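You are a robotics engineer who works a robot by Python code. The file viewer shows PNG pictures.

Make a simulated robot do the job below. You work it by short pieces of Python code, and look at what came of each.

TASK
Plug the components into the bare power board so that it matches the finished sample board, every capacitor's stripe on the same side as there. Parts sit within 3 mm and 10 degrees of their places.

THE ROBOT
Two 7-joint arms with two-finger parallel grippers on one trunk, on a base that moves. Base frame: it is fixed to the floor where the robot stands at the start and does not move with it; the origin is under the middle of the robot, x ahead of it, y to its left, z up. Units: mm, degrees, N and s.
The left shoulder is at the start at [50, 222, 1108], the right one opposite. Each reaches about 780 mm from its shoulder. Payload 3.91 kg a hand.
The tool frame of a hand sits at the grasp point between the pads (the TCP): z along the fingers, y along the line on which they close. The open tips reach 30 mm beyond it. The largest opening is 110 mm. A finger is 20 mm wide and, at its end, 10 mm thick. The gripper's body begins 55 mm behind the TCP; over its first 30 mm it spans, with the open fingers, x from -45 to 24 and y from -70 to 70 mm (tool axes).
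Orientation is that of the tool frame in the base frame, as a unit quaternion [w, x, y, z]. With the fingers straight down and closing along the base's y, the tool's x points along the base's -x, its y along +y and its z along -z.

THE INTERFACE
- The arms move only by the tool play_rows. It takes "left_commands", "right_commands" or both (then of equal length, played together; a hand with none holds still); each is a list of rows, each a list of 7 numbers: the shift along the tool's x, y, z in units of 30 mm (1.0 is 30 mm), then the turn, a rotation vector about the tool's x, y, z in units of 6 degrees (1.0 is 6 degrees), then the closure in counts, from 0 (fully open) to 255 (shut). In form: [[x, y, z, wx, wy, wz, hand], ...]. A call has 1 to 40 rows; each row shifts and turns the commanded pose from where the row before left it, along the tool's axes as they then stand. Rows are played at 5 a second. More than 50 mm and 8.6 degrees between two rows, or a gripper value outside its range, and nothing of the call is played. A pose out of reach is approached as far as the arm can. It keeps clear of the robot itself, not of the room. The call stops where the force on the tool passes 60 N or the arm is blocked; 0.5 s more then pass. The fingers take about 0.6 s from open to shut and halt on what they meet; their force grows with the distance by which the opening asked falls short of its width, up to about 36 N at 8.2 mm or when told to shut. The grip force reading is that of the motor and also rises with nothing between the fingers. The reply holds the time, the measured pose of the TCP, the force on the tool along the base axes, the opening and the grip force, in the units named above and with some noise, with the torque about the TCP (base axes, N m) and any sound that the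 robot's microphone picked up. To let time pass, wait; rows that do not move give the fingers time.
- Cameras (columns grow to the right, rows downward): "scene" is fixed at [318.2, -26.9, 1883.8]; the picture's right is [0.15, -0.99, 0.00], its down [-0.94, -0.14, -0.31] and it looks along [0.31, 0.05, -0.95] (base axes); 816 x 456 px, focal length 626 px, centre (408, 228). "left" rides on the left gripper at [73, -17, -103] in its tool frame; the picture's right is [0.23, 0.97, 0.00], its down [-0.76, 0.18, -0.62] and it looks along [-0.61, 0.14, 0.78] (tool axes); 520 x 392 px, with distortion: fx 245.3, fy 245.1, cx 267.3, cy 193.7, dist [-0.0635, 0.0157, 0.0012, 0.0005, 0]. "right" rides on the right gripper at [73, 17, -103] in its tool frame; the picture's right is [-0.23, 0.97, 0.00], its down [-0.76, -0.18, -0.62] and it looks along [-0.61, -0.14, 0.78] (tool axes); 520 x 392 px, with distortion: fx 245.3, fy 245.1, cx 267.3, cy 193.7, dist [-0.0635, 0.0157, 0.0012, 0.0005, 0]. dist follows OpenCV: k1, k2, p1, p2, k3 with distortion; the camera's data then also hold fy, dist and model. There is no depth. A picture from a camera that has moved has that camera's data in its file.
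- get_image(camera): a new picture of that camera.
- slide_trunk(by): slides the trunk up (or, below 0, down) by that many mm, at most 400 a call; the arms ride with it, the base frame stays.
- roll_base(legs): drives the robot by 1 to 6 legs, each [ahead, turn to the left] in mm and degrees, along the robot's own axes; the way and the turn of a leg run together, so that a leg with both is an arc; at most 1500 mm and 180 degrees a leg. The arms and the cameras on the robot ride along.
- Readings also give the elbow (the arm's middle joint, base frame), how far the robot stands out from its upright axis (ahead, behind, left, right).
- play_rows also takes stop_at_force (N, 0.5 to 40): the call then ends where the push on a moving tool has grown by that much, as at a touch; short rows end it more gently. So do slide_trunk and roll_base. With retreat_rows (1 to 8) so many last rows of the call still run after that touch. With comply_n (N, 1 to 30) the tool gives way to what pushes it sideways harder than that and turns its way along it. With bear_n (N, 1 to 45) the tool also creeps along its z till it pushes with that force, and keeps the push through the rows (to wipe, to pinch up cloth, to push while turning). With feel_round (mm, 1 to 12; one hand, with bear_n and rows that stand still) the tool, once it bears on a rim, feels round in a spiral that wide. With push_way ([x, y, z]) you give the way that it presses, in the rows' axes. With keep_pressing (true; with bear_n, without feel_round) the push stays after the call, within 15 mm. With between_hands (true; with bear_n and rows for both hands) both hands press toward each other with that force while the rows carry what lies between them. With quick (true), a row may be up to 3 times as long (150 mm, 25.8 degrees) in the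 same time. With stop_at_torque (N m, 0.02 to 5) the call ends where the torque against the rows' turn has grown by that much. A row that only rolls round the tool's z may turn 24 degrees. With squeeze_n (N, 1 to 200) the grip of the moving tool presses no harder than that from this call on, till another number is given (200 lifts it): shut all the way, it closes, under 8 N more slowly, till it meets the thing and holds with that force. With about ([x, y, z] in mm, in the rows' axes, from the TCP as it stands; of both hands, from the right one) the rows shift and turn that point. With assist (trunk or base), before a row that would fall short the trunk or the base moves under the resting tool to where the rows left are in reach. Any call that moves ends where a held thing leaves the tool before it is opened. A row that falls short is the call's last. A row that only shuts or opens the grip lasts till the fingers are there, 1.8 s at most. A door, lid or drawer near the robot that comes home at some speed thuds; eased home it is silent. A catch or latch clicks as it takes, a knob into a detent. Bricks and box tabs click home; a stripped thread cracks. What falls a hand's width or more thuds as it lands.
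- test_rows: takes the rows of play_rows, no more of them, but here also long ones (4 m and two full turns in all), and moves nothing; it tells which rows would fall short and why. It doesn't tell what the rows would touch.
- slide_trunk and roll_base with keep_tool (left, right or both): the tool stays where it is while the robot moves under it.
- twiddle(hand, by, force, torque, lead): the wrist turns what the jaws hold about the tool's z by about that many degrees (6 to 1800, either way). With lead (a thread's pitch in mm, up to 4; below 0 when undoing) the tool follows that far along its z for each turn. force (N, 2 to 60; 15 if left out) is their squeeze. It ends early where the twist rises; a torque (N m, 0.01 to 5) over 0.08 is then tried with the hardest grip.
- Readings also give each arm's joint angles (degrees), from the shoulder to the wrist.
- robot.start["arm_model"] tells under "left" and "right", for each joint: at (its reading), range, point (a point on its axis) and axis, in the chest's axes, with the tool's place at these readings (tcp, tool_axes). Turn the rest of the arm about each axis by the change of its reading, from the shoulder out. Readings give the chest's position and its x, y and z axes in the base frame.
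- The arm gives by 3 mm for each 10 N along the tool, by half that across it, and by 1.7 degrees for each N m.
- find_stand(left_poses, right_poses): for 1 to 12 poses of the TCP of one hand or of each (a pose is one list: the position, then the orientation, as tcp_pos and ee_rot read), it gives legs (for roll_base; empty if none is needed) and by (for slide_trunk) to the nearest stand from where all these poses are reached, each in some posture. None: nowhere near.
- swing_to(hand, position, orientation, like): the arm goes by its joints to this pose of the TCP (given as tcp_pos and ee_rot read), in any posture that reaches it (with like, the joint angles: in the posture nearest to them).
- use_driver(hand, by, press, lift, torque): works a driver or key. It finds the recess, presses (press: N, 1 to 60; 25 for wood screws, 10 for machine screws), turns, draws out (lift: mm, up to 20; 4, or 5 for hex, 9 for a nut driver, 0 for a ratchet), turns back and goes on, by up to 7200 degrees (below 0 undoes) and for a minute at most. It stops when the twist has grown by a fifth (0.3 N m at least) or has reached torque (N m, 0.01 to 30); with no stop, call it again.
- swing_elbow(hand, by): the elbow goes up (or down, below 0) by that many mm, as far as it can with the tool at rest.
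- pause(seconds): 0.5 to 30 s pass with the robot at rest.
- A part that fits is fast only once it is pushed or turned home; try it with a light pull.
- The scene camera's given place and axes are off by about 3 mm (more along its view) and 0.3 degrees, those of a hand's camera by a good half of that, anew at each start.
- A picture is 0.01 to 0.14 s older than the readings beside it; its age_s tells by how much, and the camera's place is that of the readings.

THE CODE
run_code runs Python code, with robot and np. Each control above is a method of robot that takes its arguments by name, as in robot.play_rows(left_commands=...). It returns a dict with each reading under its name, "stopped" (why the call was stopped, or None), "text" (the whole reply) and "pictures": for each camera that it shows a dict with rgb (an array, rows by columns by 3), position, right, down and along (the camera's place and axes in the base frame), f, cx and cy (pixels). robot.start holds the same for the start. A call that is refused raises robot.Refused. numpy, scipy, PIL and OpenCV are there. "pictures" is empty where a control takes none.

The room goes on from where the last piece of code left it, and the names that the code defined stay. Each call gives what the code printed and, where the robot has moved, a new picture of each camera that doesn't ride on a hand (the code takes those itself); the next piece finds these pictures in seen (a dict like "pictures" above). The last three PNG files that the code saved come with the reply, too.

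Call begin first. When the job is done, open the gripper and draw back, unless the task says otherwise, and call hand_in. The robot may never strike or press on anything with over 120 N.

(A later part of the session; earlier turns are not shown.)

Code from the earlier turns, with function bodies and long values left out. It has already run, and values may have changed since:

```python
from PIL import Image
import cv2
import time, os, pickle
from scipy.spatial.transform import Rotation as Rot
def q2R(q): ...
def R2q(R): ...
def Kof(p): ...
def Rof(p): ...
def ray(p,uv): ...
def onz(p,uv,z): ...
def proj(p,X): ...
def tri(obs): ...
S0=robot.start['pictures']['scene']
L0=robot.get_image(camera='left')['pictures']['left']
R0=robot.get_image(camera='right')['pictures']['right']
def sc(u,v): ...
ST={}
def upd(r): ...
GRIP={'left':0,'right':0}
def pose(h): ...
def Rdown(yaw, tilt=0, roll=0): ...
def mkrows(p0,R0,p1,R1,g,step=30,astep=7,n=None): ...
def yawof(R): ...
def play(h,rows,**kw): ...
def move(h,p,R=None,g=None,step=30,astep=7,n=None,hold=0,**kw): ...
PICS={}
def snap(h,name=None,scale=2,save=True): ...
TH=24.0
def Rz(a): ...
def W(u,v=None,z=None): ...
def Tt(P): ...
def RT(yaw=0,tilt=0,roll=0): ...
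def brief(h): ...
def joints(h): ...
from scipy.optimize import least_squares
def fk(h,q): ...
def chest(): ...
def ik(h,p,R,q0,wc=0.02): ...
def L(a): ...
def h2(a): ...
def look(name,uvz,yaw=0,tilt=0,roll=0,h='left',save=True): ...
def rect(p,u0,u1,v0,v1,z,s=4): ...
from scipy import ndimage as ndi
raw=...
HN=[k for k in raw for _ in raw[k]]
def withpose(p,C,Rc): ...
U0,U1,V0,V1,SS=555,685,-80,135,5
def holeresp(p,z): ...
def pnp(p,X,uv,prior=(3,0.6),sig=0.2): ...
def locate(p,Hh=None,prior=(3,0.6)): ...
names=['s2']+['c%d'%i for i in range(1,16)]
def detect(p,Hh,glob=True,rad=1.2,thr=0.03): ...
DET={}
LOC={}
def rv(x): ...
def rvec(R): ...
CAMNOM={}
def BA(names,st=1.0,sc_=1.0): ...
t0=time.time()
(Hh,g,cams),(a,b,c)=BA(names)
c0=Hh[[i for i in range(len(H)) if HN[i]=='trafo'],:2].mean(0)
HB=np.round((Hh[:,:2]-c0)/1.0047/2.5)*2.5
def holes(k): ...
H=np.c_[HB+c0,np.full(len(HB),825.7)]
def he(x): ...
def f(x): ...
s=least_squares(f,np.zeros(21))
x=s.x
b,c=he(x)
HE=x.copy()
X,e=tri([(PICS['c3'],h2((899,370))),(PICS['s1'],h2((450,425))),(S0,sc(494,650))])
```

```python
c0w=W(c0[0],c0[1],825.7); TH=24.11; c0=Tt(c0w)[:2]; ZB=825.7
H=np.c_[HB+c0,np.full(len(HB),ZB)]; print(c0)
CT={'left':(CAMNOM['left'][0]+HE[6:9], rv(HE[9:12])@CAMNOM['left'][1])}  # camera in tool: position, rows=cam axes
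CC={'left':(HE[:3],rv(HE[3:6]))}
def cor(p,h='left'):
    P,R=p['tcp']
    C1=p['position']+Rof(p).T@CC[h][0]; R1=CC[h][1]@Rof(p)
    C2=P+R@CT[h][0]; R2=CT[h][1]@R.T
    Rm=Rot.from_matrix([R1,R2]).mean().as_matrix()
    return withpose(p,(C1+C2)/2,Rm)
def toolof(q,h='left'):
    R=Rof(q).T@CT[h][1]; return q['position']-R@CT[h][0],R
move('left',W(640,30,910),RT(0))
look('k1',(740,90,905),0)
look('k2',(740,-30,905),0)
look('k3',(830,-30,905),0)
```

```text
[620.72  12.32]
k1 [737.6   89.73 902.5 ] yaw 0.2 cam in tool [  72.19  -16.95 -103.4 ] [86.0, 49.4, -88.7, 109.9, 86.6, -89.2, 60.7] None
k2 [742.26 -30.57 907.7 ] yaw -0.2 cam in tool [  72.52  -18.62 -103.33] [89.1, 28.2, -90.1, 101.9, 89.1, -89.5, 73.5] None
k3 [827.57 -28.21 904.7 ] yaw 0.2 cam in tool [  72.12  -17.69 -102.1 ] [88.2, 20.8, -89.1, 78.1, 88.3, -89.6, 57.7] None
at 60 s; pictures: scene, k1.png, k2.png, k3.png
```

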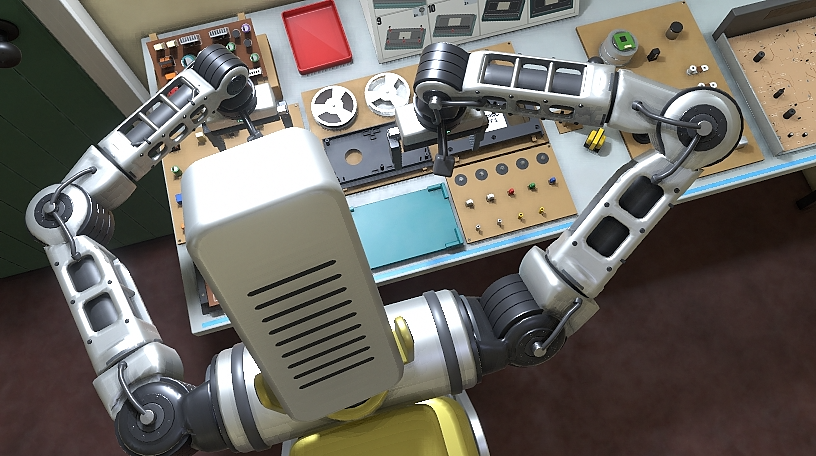

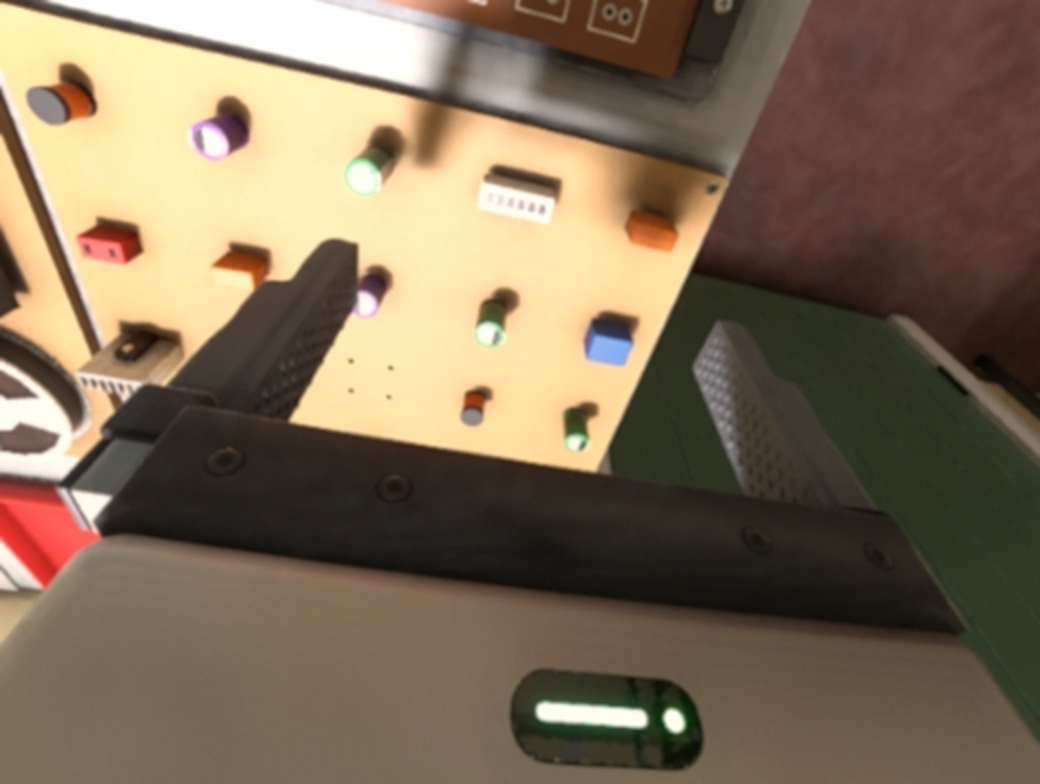

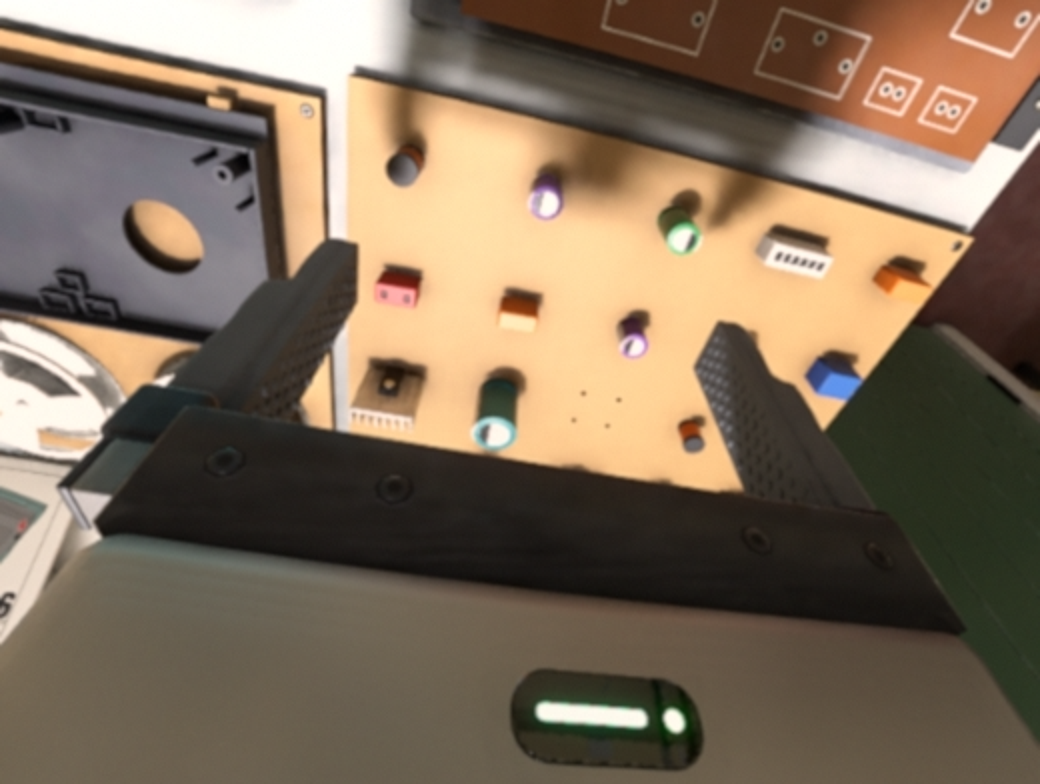

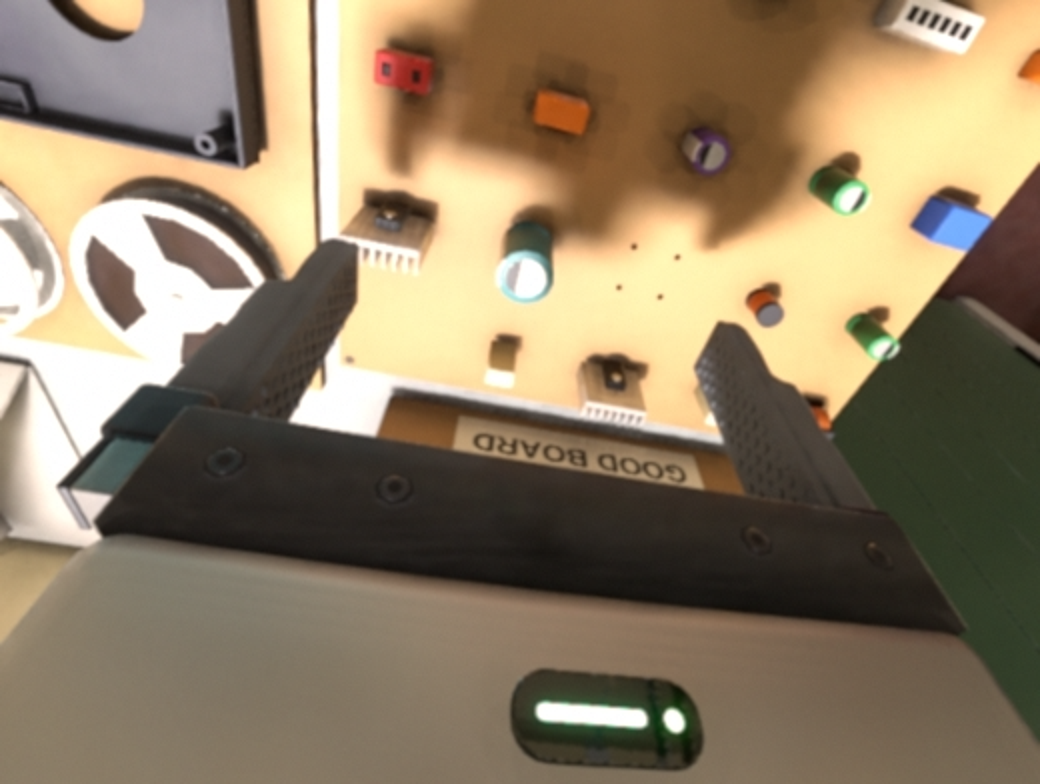

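```python
look('k4',(830,90,905),0)
look('g1',(900,30,1000),0,-25)
look('g2',(940,30,1020),0,-20)
```

```text
k4 [829.65  88.3  903.2 ] yaw -0.3 cam in tool [  72.3   -17.52 -103.03] [87.3, 37.7, -88.5, 84.4, 87.7, -89.8, 46.5] None
g1 [ 900.5    31.94 1002.4 ] yaw 0.4 cam in tool [  73.97  -18.82 -103.23] [96.5, 30.1, -86.6, 83.3, 75.0, -82.5, 54.1] None
g2 [ 939.67   32.05 1018.2 ] yaw -0.1 cam in tool [  72.04  -17.75 -103.02] [98.3, 21.6, -86.6, 63.5, 80.4, -84.2, 42.1] None
at 66 s; pictures: scene, k4.png, g1.png, g2.png
```

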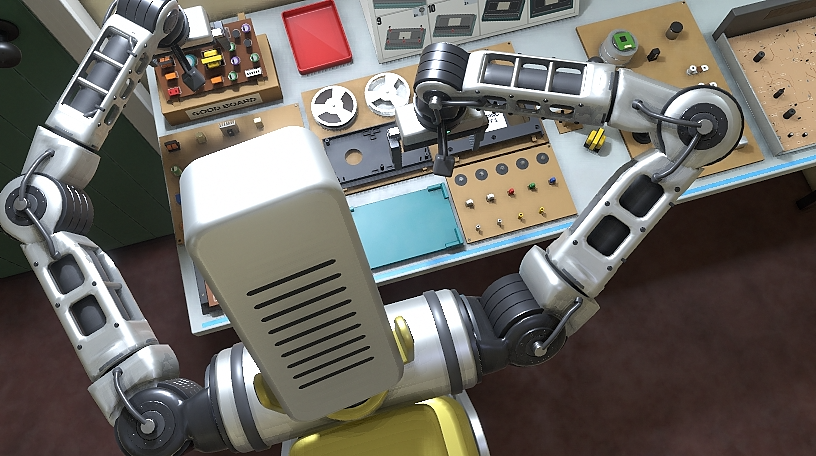

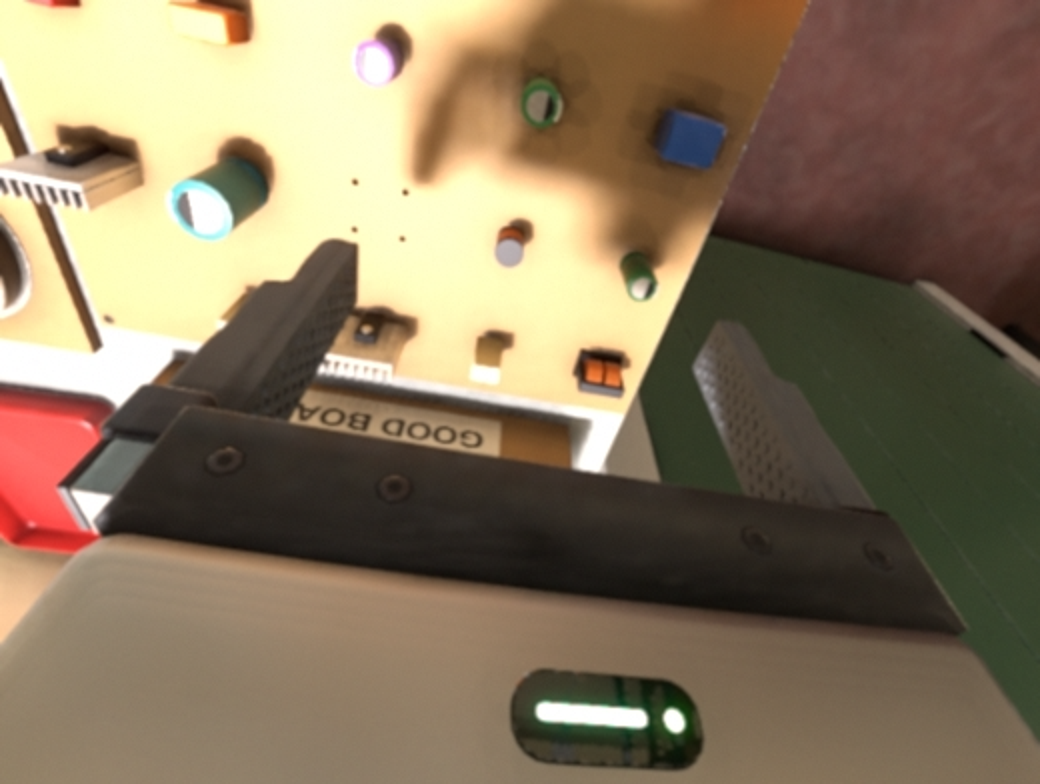

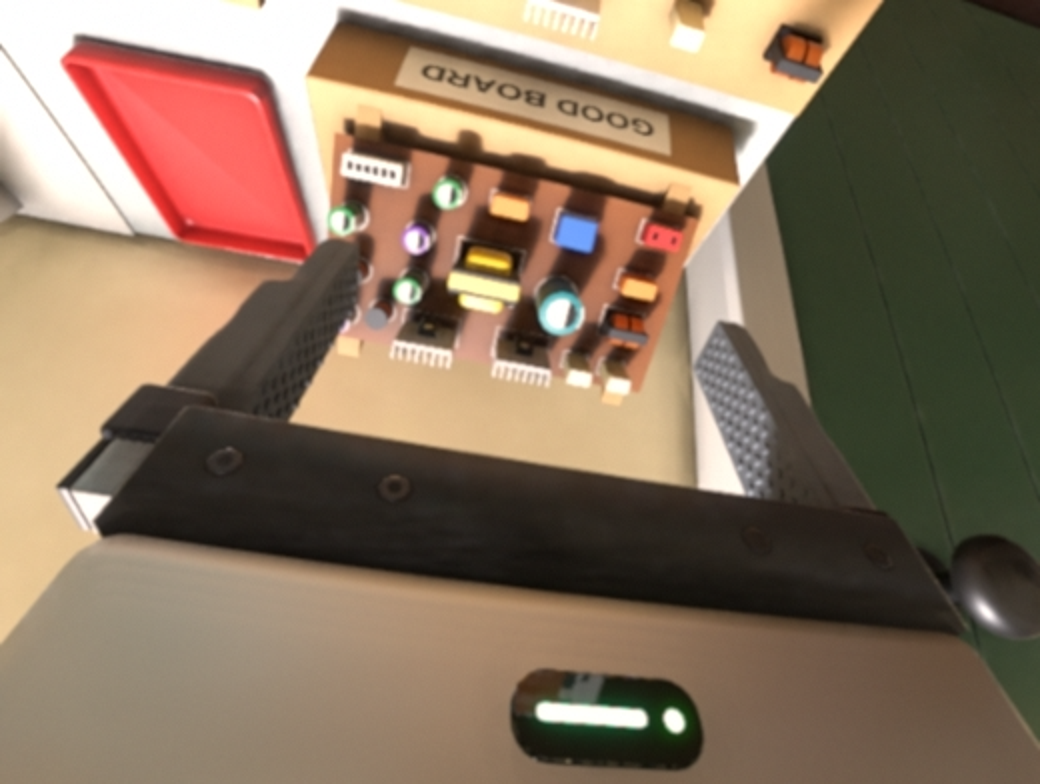

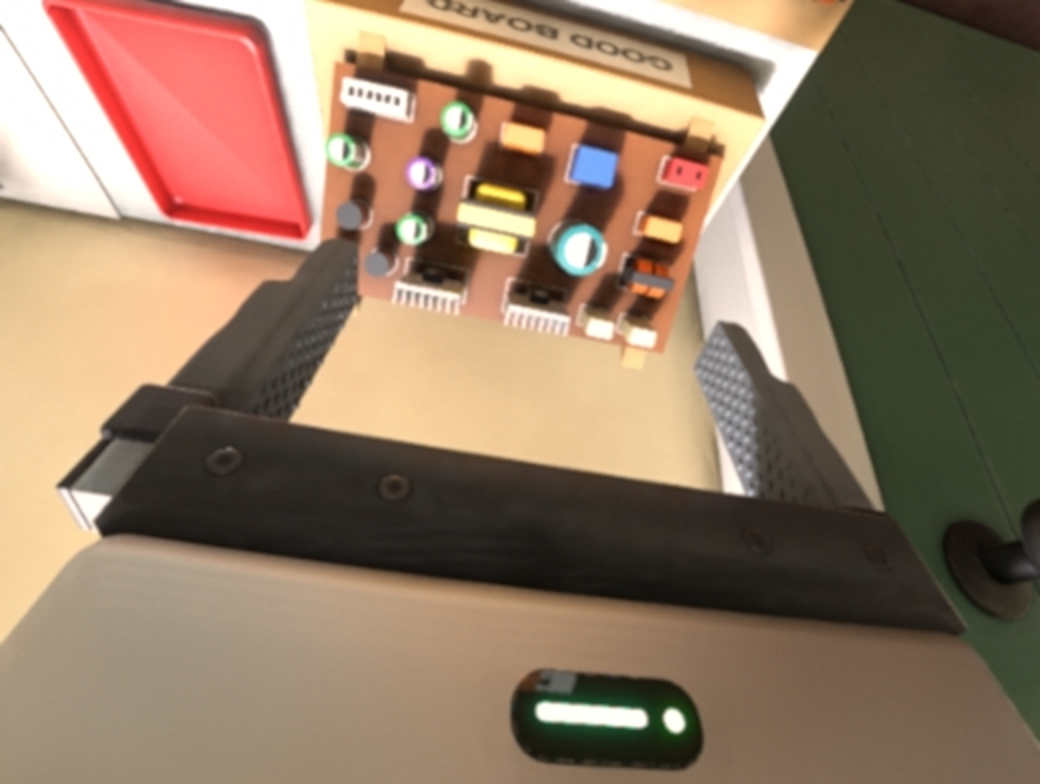

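```python
g1,g2=cor(PICS['g1']),cor(PICS['g2'])
SC=[]
for a,b,c in [((336,133),(335,62),sc(590,305)),((701,207),(723,146),sc(186,405)),((643,392),(665,352),sc(107,172))]:
    X,e=tri([(g1,h2(a)),(g2,h2(b)),(S0,c)]); print(Tt(X),e); SC.append(X)
X,e=tri([(g1,h2((560,313))),(g2,h2((578,249))),(S0,sc(274,245))]); print('teal',Tt(X),e)
X,e=tri([(g1,h2((521,373))),(g2,h2((537,320))),(S0,sc(278,155))]); print('hs',Tt(X),e)
def crop(p,box,s=6,rot=True):
    im=Image.fromarray(p['rgb']).crop(box); im=im.resize((im.width*s,im.height*s),Image.BICUBIC)
    return im.rotate(180) if rot else im
crop(g2,(150,20,370,190),5).save('a.png')
crop(S0,(135,15,280,115),8,False).save('b.png')
```

```text
[964.88 -72.87 855.87] [array([0.2, 1.4]), array([-0.5,  2.3]), array([0.4, 1.7])]
[957.08 116.5  859.36] [array([-1.6,  3.7]), array([-1. ,  2.6]), array([1. , 3.5])]
[1045.55  119.83  923.14] [array([-1.9,  0. ]), array([-2. ,  1.2]), array([-1.7,  2. ])]
teal [998.85  54.65 909.42] [array([-0.5, -1. ]), array([-1.4,  2.9]), array([-0.5,  1.4])]
hs [1028.14   41.52  933.18] [array([-0.5, -1.4]), array([-2.1,  1.8]), array([-1.3,  0.8])]
at 66 s; pictures: a.png, b.png
```

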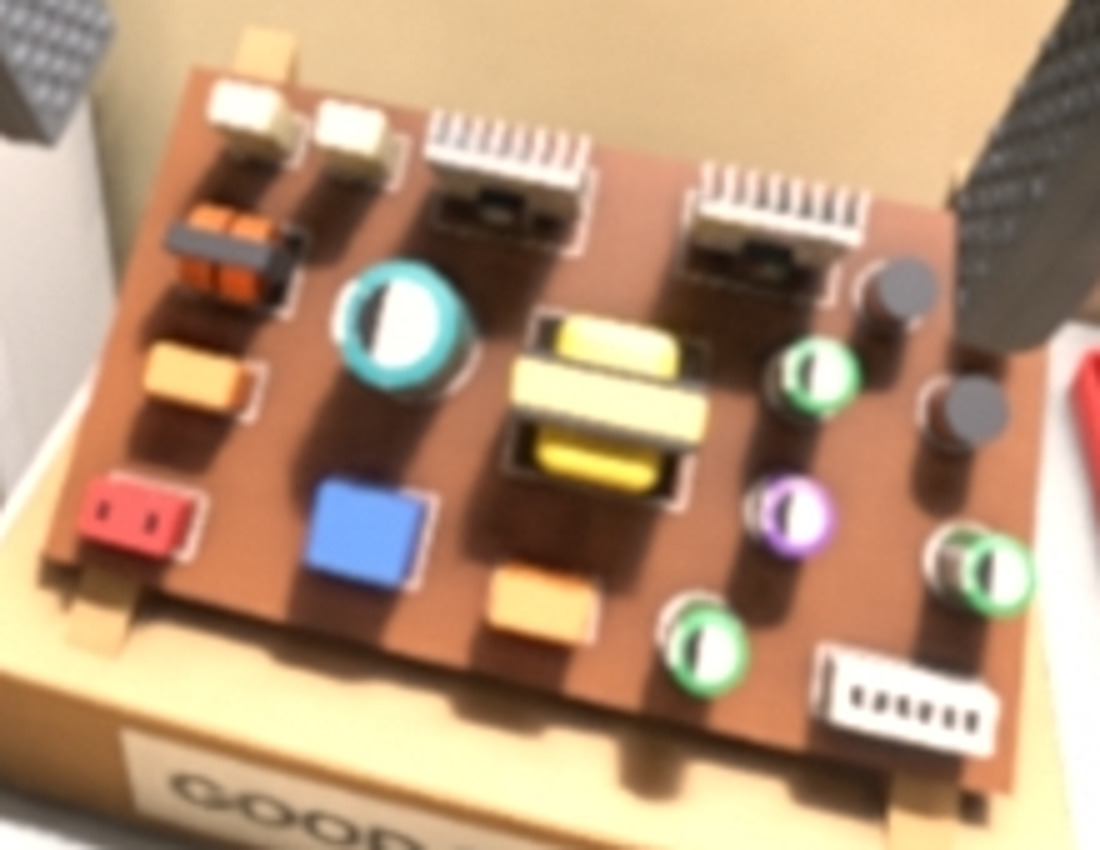

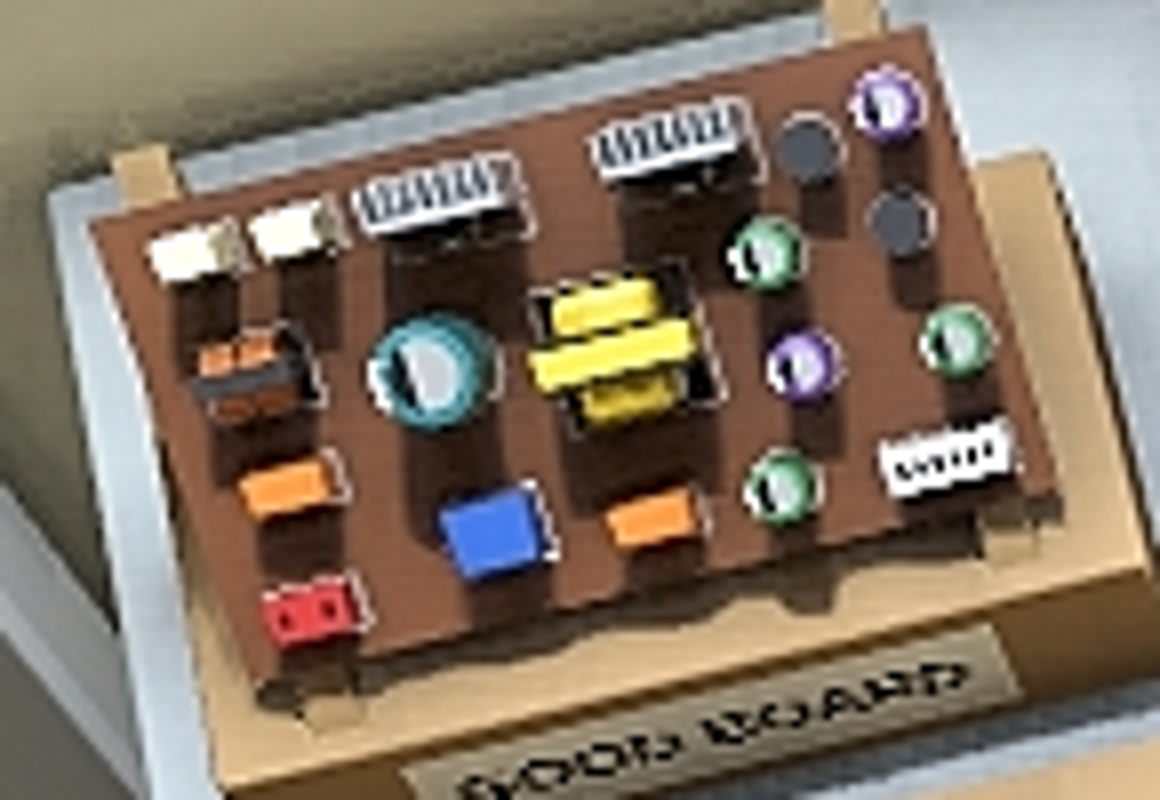

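```python
CK={k:cor(PICS[k]) for k in ['k1','k2','k3','k4','c3','s1','g1']}
clicks={'indA':{'k1':(48,104),'k2':(402,170)},'purpleA':{'k1':(212,140),'k2':(545,202),'c3':(670,424)},'greenA':{'k1':(365,175),'k2':(683,238),'s1':(486,319)},
'white':{'k1':(515,201),'k2':(797,262),'k3':(942,26),'c3':(803,183)},'orangeA':{'k1':(652,234),'k2':(905,289),'s1':(672,349)},
'red':{'k1':(104,246),'k2':(396,295),'k3':(402,72)},'orangeB':{'k1':(235,275),'k2':(519,319),'k3':(561,113)},
'purpleB':{'k2':(633,346),'k3':(708,152),'k4':(377,63),'c3':(847,352)},'greenB':{'k1':(490,332),'k3':(850,196),'k4':(542,104),'c3':(948,234)},
'blue':{'k1':(608,347),'k2':(836,383),'k4':(692,140)},'hsA':{'k2':(382,420),'k3':(385,255),'k4':(40,190)},
'teal':{'k2':(494,433),'k3':(524,276),'k4':(204,209),'c3':(891,485)},'indB':{'k1':(472,416),'k2':(694,443),'k3':(769,314),'k4':(509,252)},
'greenC':{'k1':(576,440),'k3':(884,348),'k4':(641,286)},'creamA':{'k3':(500,378),'c3':(970,487)},'hsB':{'k3':(614,413),'k4':(355,368),'g1':(562,18)},
'creamB':{'k4':(485,374),'g1':(687,38)},'choke':{'k4':(601,388),'g1':(795,68)},
'h1':{'k1':(351,361),'k2':(583,393),'k3':(634,246),'k4':(355,182),'c3':(899,370)},'h2':{'k1':(389,397),'k2':(607,426),'k3':(660,297),'k4':(402,239),'c3':(964,342)}}
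TOP={}
for n,o in clicks.items():
    X,e=tri([(CK[k],h2(v)) for k,v in o.items()]); TOP[n]=Tt(X); print(n,Tt(X),'%.1f'%np.abs(e).max())
```

```text
indA [725.45 -87.43 821.81] 1.8
purpleA [726.43 -32.73 820.33] 1.7
greenA [725.55  22.8  825.79] 1.7
white [726.21  78.01 820.2 ] 3.5
orangeA [725.84 132.93 818.09] 1.6
red [780.7  -87.6  817.59] 2.0
orangeB [780.54 -32.28 819.83] 1.0
purpleB [781.01  22.76 822.22] 1.9
greenB [779.97  77.71 827.91] 2.8
blue [780.28 132.46 819.91] 0.9
hsA [837.35 -85.4  840.87] 1.3
teal [835.89 -32.21 837.73] 1.6
indB [835.46  77.59 821.31] 0.5
greenC [834.64 132.41 827.99] 1.0
creamA [892.3  -31.98 829.27] 0.1
hsB [893.11  22.58 839.19] 1.0
creamB [889.64  77.61 832.9 ] 0.5
choke [891.17 132.89 825.66] 0.0
h1 [825.66  12.68 807.27] 1.4
h2 [846.    32.86 806.89] 1.4
at 66 s; pictures: none, as the robot has not moved
```

```python
move('left',W(780,30,930),RT(0))
def grip(h,g,n=3,**kw):
    r=play(h,[[0]*6+[g]]*n,**kw); return r
ims=[]
for gcount in [190,225,255]:
    grip('left',gcount); p=snap('left','f%d'%gcount,save=False); print(gcount,ST['left_width'],ST['left_grip_force'])
    q=withpose(p,CT['left'][0],CT['left'][1]); w=ST['left_width']/2
    im=cv2.resize(p['rgb'],None,fx=5,fy=5,interpolation=cv2.INTER_CUBIC)
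    for s in(-1,1):
        for X in [(10,s*w,30),(-10,s*w,30),(10,s*(w+10),30),(10,s*w,0),(10,s*w,15)]:
            a=(proj(q,X)+.5)*5-.5; cv2.circle(im,(int(a[0]),int(a[1])),3,(255,0,0),-1)
    ims.append(im[600:1200,900:1800])
Image.fromarray(np.vstack(ims)).save('a.png')
```

```text
190 28.1 0.0
225 13.3 0.1
255 0.0 26.7
at 71 s; pictures: scene, a.png
```

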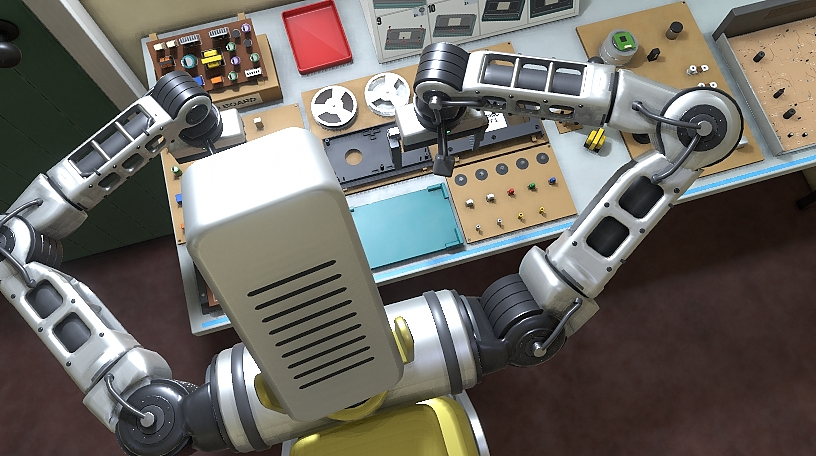

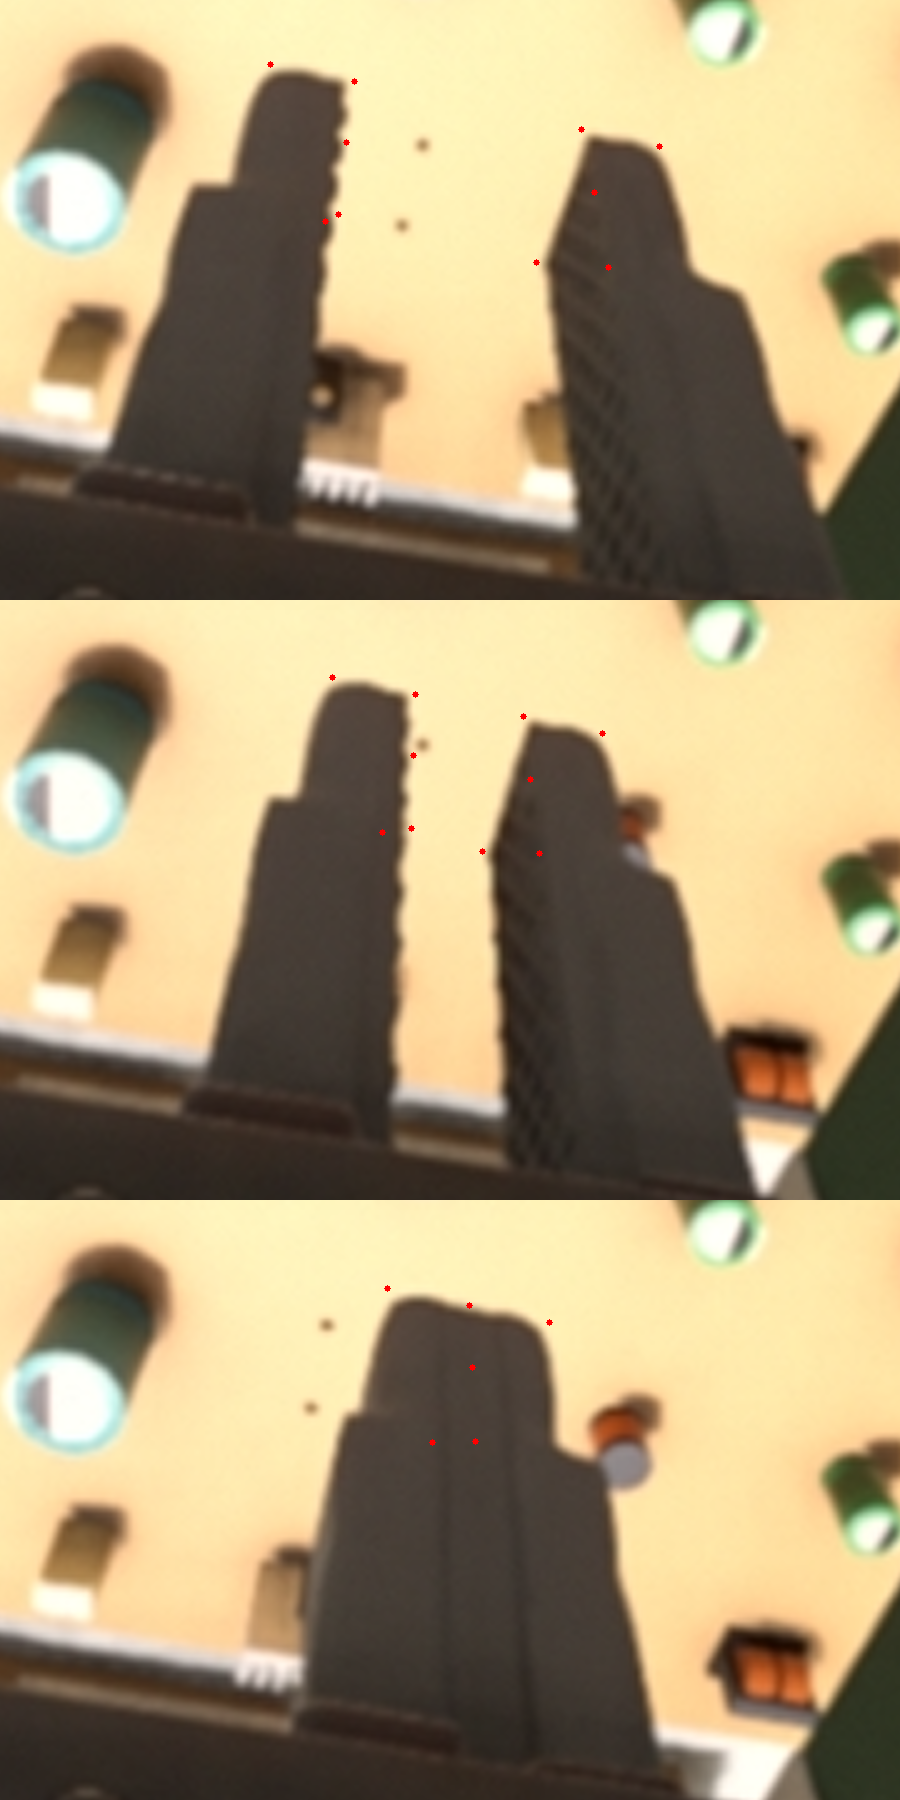

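```python
def vis(h='left',Hh=None,name=None):
    p=snap(h,name,save=False); p0=cor(p,h)
    q,d,e,x=locate(p0,Hh,prior=(0.8,0.08))
    P,R=toolof(q,h); return Tt(P),R,q,len(d),np.median(e)
def rel(h,d,g=None,n=None,hold=2,rot=None,step=30,**kw):
    # d: shift in table axes, mm ; rot: rotation vector in table axes, degrees
    p0,R0=pose(h); R1=R0 if rot is None else rv(W(rot))@R0
    rows=mkrows(p0,R0,p0+W(d),R1,GRIP[h] if g is None else g,step=step,n=n)
    return play(h,rows+[[0]*6+[rows[-1][6]]]*hold,**kw)
def rerr(R,yaw): return Tt(rvec(R@RT(yaw).T))
move('left',W(630,20,900),RT(0),g=200)
rel('left',[0,0,-15])
P0,R,q,n,e=vis(); print(P0,rerr(R,0),n,e)
tot=np.zeros(3)
for d in [[0.5,0,0],[0.5,0,0],[-1,0,0],[0,.5,0],[0,.5,0],[0,-1,0],[0,0,-15],[0,0,15],[0,0,0],[20,0,0],[-20,0,0],[0,30,0],[0,-30,0],[0,0,-15]]:
    rel('left',d); tot+=d
    P,R,q,n,e=vis(); print(d,'vis err',P-P0-tot,'read err',Tt(pose('left')[0])-P,'rot',rerr(R,0),n,'%.2f'%e,ST['chest position'])
```

```text
[630.54  21.87 887.33] [-0.11 -0.01 -0.05] 37 0.11512338773431562
[0.5, 0, 0] vis err [-0.47 -0.04  0.01] read err [-0.6   0.48 -0.14] rot [-0.12 -0.01 -0.06] 37 0.13 [333.5, 36.1, 1108.0]
[0.5, 0, 0] vis err [-0.36 -0.29 -0.75] read err [-1.5   1.31  0.92] rot [-0.11  0.05 -0.07] 35 0.11 [333.5, 36.1, 1108.0]
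[-1, 0, 0] vis err [-0.35  0.04 -0.51] read err [ 0.18  0.33 -0.72] rot [-0.12  0.02 -0.08] 34 0.10 [333.5, 36.1, 1108.0]
[0, 0.5, 0] vis err [-0.36 -0.44 -0.56] read err [ 0.19  0.31 -0.77] rot [-0.13  0.03 -0.07] 34 0.08 [333.5, 36.1, 1108.0]
[0, 0.5, 0] vis err [-0.35 -0.97 -0.55] read err [ 0.18  0.34 -0.68] rot [-0.12  0.04 -0.07] 34 0.09 [333.5, 36.1, 1108.0]
[0, -1, 0] vis err [-0.59 -0.89 -0.59] read err [ 0.69  0.38 -0.14] rot [-0.11  0.02 -0.05] 35 0.13 [333.5, 36.1, 1108.0]
[0, 0, -15] vis err [-0.36 -0.97 -0.81] read err [-0.67  0.63 -0.82] rot [-0.08  0.02 -0.06] 33 0.12 [333.5, 36.0, 1108.0]
[0, 0, 15] vis err [-0.98 -1.8  -0.94] read err [0.08 1.52 0.11] rot [-0.16  0.07 -0.07] 32 0.10 [333.5, 36.2, 1108.0]
[0, 0, 0] vis err [-0.89 -1.88 -1.14] read err [0.18 1.51 0.11] rot [-0.14  0.07 -0.07] 34 0.13 [333.5, 36.1, 1108.0]
[20, 0, 0] vis err [-0.   -1.42 -0.11] read err [0.54 1.3  0.28] rot [-0.11  0.09 -0.09] 36 0.09 [333.4, 36.0, 1108.0]
[-20, 0, 0] vis err [-0.59 -0.94  0.04] read err [ 0.38  0.24 -0.07] rot [-0.11 -0.05 -0.07] 32 0.09 [333.6, 36.1, 1108.0]
[0, 30, 0] vis err [-1.42 -1.69 -1.21] read err [-0.01 -0.42 -0.22] rot [-0.18  0.02 -0.07] 31 0.08 [333.8, 35.8, 1108.0]
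[0, -30, 0] vis err [-0.8  -0.74 -0.45] read err [-0.16  0.81  0.72] rot [-0.02  0.01 -0.02] 34 0.10 [333.4, 36.7, 1103.0]
[0, 0, -15] vis err [-0.74 -0.73 -1.07] read err [-1.15 -0.31 -0.66] rot [-0.11  0.03 -0.08] 34 0.12 [333.7, 36.3, 1103.0]
at 84 s; pictures: scene
```

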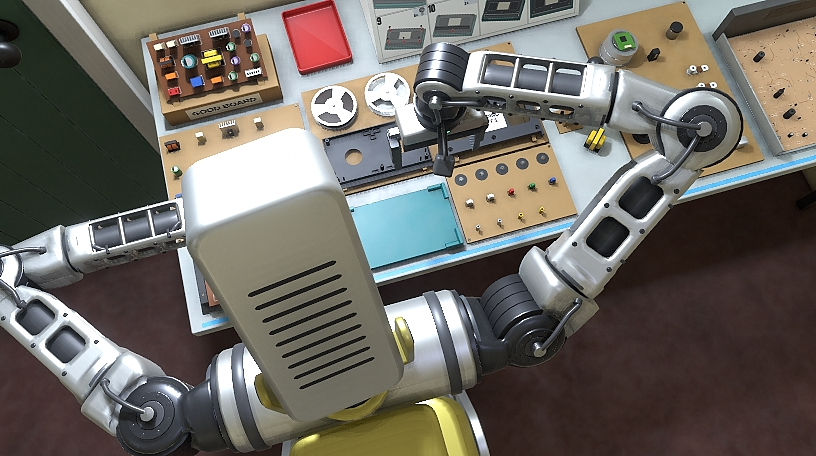

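```python
def cnt(w): return int(round(np.clip(255*(1-w/110.),0,255)))
def est(h='left',name=None):
    p=snap(h,name,save=False); q=cor(p,h); P,R=toolof(q,h)
    if name: PICS[name]['cor']=q
    return Tt(P),R,q
def relto(h,P,R,uvz,Rt,g=None,**kw):
    rows=mkrows(W(P),R,W(uvz),Rt,GRIP[h] if g is None else g,step=kw.pop('step',30),n=kw.pop('n',None),astep=kw.pop('astep',7))
    return play(h,rows+[[0]*6+[rows[-1][6]]]*kw.pop('hold',2),**kw)
def goto(uvz,yaw=0,tilt=0,g=None,h='left',**kw):
    P,R,q=est(h); return relto(h,P,R,uvz,RT(yaw,tilt),g,**kw)
ZC=807.0
GU=[725.7,780.7,835.7,890.7]; GV=[-87.3,-32.3,22.7,77.7,132.7]
CARD={'indA':(0,0),'purpleA':(0,1),'greenA':(0,2),'white':(0,3),'orangeA':(0,4),'red':(1,0),'orangeB':(1,1),'purpleB':(1,2),'greenB':(1,3),'blue':(1,4),
'hsA':(2,0),'teal':(2,1),'trafo':(2,2),'indB':(2,3),'greenC':(2,4),'creamA':(3,1),'hsB':(3,2),'creamB':(3,3),'choke':(3,4)}
def cpos(n): return np.array([GU[CARD[n][0]],GV[CARD[n][1]]])
def boxl(c,du,dv,z0,z1):
    cs=[(c[0]+a*du/2,c[1]+b*dv/2) for a,b in[(1,1),(1,-1),(-1,-1),(-1,1),(1,1)]]
    return [[(u,v,z) for u,v in cs] for z in(z0,z1)]+[[(u,v,z0),(u,v,z1)] for u,v in cs[:4]]
def cyll(c,d,z0,z1):
    t=np.linspace(0,2*np.pi,40); return [[(c[0]+d/2*np.cos(a),c[1]+d/2*np.sin(a),z) for a in t] for z in(z0,z1)]
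def view(q,ctr,half=45,s=8,lines=(),pts=(),col=(255,0,0),gain=None):
    c=proj(q,W(ctr)); x0=int(round(c[0]))-half; y0=int(round(c[1]))-half
    M=np.array([[1/s,0,x0+.5/s-.5],[0,1/s,y0+.5/s-.5]])
    im=cv2.warpAffine(q['rgb'],M,(2*half*s,2*half*s),flags=cv2.INTER_CUBIC|cv2.WARP_INVERSE_MAP)
    if gain: im=(255*(im/255.)**gain).astype(np.uint8)
    def px(X): return (proj(q,np.array(X,float).reshape(-1,3)@Rz(TH).T).reshape(-1,2)-[x0,y0]+.5)*s-.5
    for l in lines: cv2.polylines(im,[np.round(px(l)*16).astype(np.int32)],False,col,1,cv2.LINE_AA,4)
    for X in pts:
        a=px(X)[0]; cv2.drawMarker(im,(int(round(a[0])),int(round(a[1]))),(0,255,255),cv2.MARKER_CROSS,9,1)
    return im
def save(ims,name='a.png',cols=3):
    ims=list(ims)
    while len(ims)%cols and len(ims)>cols: ims.append(np.zeros_like(ims[0]))
    Image.fromarray(np.vstack([np.hstack(ims[i:i+cols]) for i in range(0,len(ims),cols)])).save(name)
goto((630,20,895),g=cnt(60))
c=cpos('blue'); vs=[]
for (du,dv,z,yaw,tilt) in [(-10,0,875,0,0),(40,0,875,0,0),(-45,0,872,0,-20),(0,0,875,-90,0),(0,45,872,-90,-20),(0,0,875,0,0)]:
    goto((c[0]+du,c[1]+dv,z),yaw,tilt); P,R,q=est(); vs.append(q); print(P,ST['stopped'])
save([view(q,(*c,813),35,7,boxl(c,15,19,ZC,ZC+13)) for q in vs])
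VB=vs
```

```text
[771.52 134.3  874.19] None
[821.5  131.33 875.32] None
[735.24 135.03 873.04] None
[779.36 130.5  875.37] None
[781.29 177.81 871.68] None
[779.31 131.89 874.1 ] None
at 96 s; pictures: scene, a.png
```

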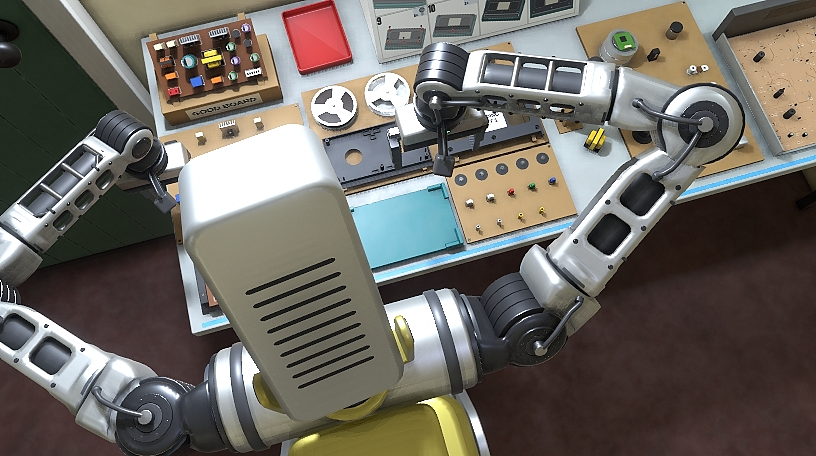

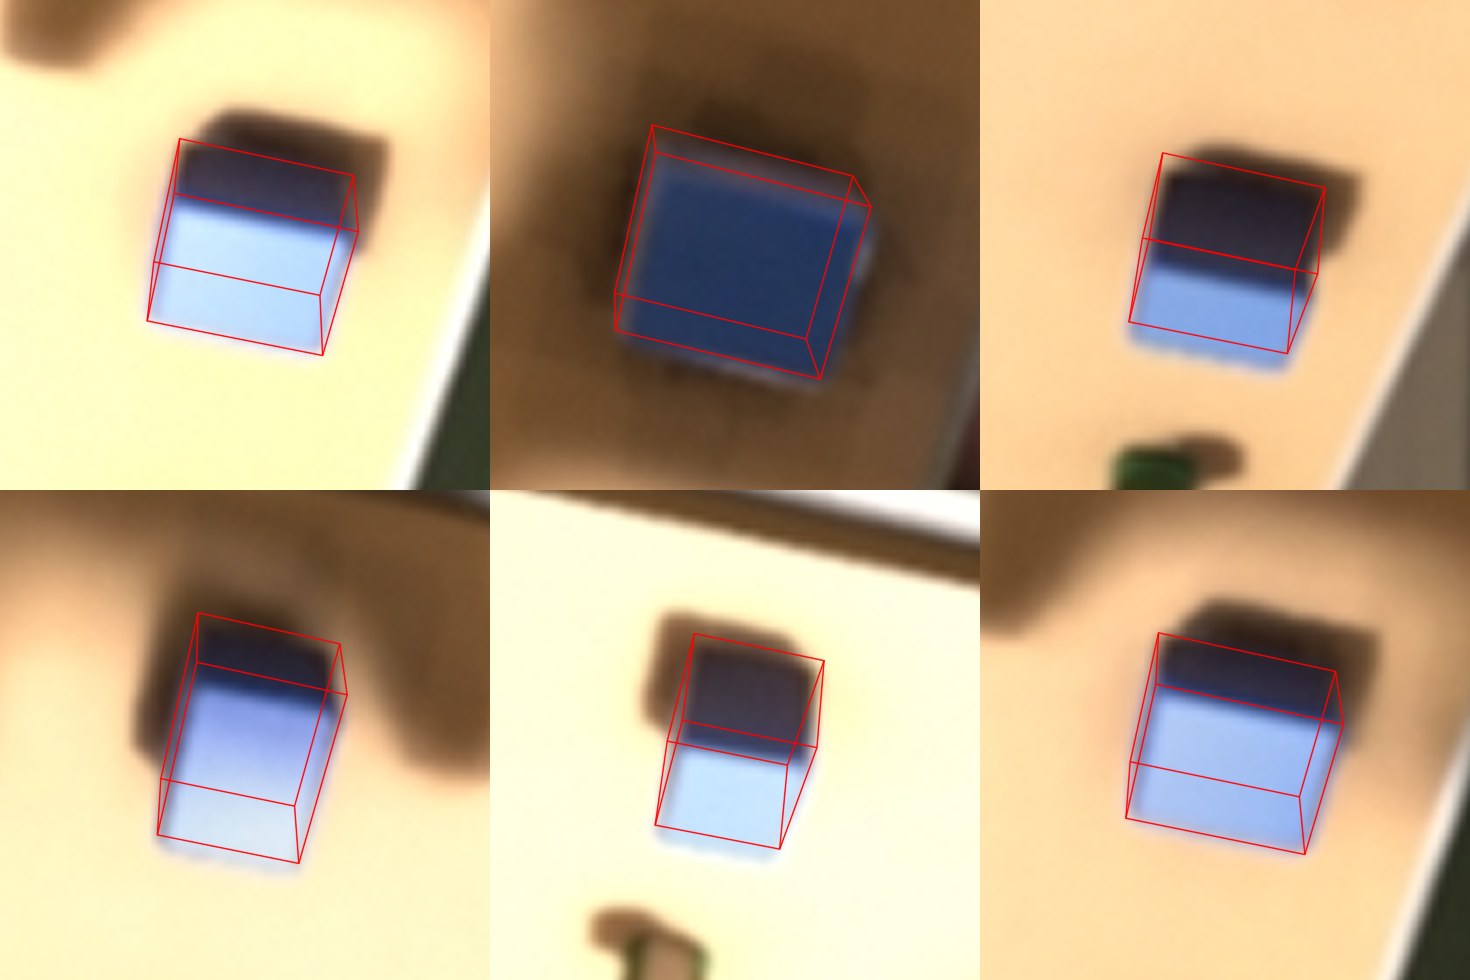

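```python
def rectpts(du,dv,n=7,sides=(0,1,2,3),frac=0.75):
    P=[];N=[];t=np.linspace(-frac,frac,n)/2
    for s in sides:
        for a in t:
            if s==0: P.append((-du/2,a*dv));N.append((-1,0))
            if s==1: P.append((du/2,a*dv));N.append((1,0))
            if s==2: P.append((a*du,-dv/2));N.append((0,-1))
            if s==3: P.append((a*du,dv/2));N.append((0,1))
    return np.array(P),np.array(N,float)
def circpts(d,n=28,a0=0,a1=360):
    t=np.radians(np.linspace(a0,a1,n,endpoint=False)); N=np.c_[np.cos(t),np.sin(t)]; return N*d/2,N
def projT(q,X): return proj(q,np.array(X,float).reshape(-1,3)@Rz(TH).T).reshape(-1,2)
def edges(q,X,N,rng=3.0,gam=1.0):
    a=projT(q,X); Tn=np.c_[-N[:,1],N[:,0],np.zeros(len(N))]; t=projT(q,X+Tn*.2)-a; t/=np.linalg.norm(t,axis=1,keepdims=True)
    n=np.c_[t[:,1],-t[:,0]]; s=np.arange(-rng-1,rng+1.01,.25)
    im=(q['rgb']/255.)**gam
    prof=0
    for o in(-.7,0,.7):
        pp=a[:,None]+n[:,None]*s[None,:,None]+o*t[:,None]
        prof=prof+np.stack([ndi.map_coordinates(im[...,c],[pp[...,1],pp[...,0]],order=1,mode='nearest') for c in range(3)],-1)/3
    g=np.linalg.norm(ndi.gaussian_filter1d(prof,2.5,axis=1,order=1),axis=2)[:,4:-4]; s=s[4:-4]
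    k=(g*np.exp(-(s/rng)**2/3)).argmax(1); ok=(k>0)&(k<len(s)-1); gm=g[np.arange(len(k)),k]
    return a+n*s[k][:,None],n,np.where(ok,np.clip(gm/0.015,0,1),0)
def fittop(qs,shape,x0,free,rngs=(3,2,1.5),camfree=0):
    # x: u,v,z,du,dv,yaw
    x=np.array(x0,float); off=np.zeros((len(qs),3))
    def model(x):
        P,N=rectpts(x[3],x[4]) if shape=='box' else circpts(x[3])
        Rr=Rz(x[5])[:2,:2]; return np.c_[P@Rr.T+x[:2],np.full(len(P),x[2])],N@Rr.T
    for rg in rngs:
        X,N=model(x); E=[edges(q,X,N,rg) for q in qs]
        def f(y):
            xx=x.copy(); xx[free]=y; X,N=model(xx)
            return np.concatenate([((projT(q,X)-e[0])*e[1]).sum(1)*e[2] for q,e in zip(qs,E)])
        s=least_squares(f,x[free],loss='soft_l1',f_scale=.5); x[free]=s.x
    return x,np.sqrt((s.fun**2).mean())
x,e=fittop(VB,'box',[*cpos('blue'),823,15,19,0],[0,1,2,3,4,5]); print(x,e)
for q in VB: print(fittop([q],'box',x,[0,1]))
save([view(q,(*x[:2],813),35,7,boxl(x[:2],15,19,x[2]-15,x[2])) for q in VB])
```

```text
[780.19 132.33 823.    15.01  19.29   0.78] 0.5135304879977172
(array([779.87, 132.03, 823.  ,  15.01,  19.29,   0.78]), np.float64(0.4149072464248714))
(array([779.86, 132.41, 823.  ,  15.01,  19.29,   0.78]), np.float64(0.5675110232734054))
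(array([781.23, 132.59, 823.  ,  15.01,  19.29,   0.78]), np.float64(0.2052821674273831))
(array([780.68, 132.03, 823.  ,  15.01,  19.29,   0.78]), np.float64(0.48638482085880896))
(array([780.22, 132.89, 823.  ,  15.01,  19.29,   0.78]), np.float64(0.38347290321371597))
(array([779.79, 132.23, 823.  ,  15.01,  19.29,   0.78]), np.float64(0.3166341824820943))
at 96 s; pictures: a.png
```

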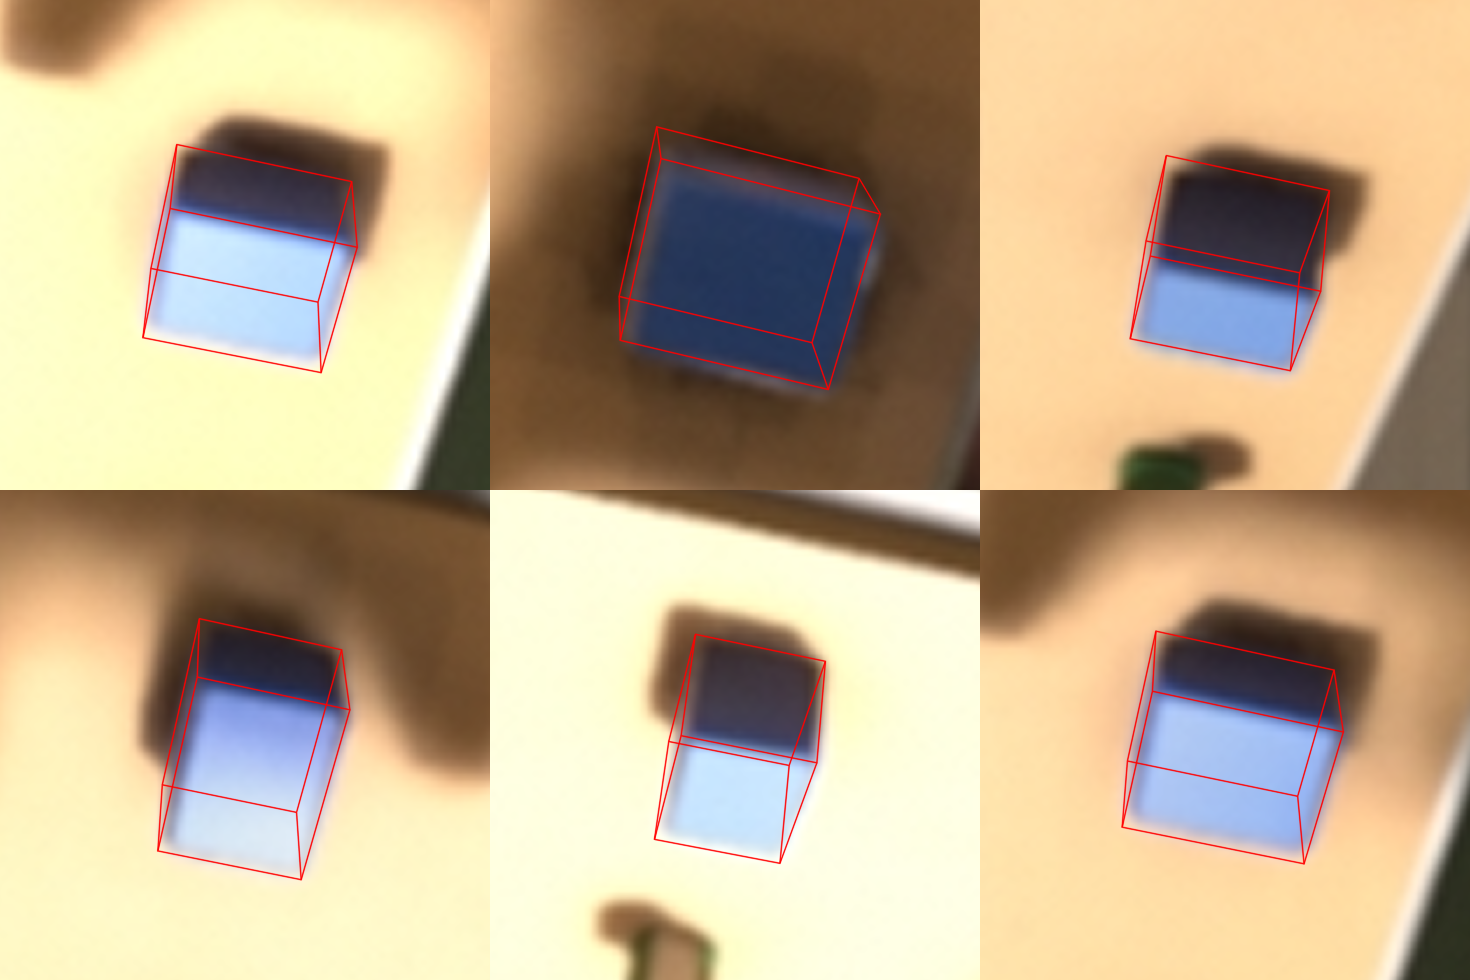

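```python
c=np.array([780.2,132.3])
goto((*c,862),0,g=cnt(33),hold=3); P,R,q=est(); print(P,rerr(R,0),fittop([q],'box',[*c,823.5,15,19,0],[0,1]))
relto('left',P,R,(*c,844),RT(0),stop_at_force=5); brief('left')
P,R,q2=est(); x,e=fittop([q2],'box',[*c,823.5,15,19,0],[0,1]); print(P,rerr(R,0),x,e)
save([view(k,(*c,818),50,7,boxl(c,15,19,808.5,823.5)) for k in(q,q2)])
```

```text
[781.71 133.08 862.61] [-0.34 -0.24  0.09] (array([780.63, 133.16, 823.5 ,  15.  ,  19.  ,   0.  ]), np.float64(0.3675968581158628))
left t 98.4 uvz [781.01 131.65 844.7 ] yaw 0.1 zax [-0.005, 0.007, -1.0] F [0.4, -0.4, 0.5] T [-0.01, -0.02, 0.01] w 33.0 gf 0.2 stop None
[780.56 130.66 844.23] [0.36 0.23 0.08] [779.84 131.61 823.5   15.    19.     0.  ] 0.3734349007533613
at 98 s; pictures: scene, a.png
```

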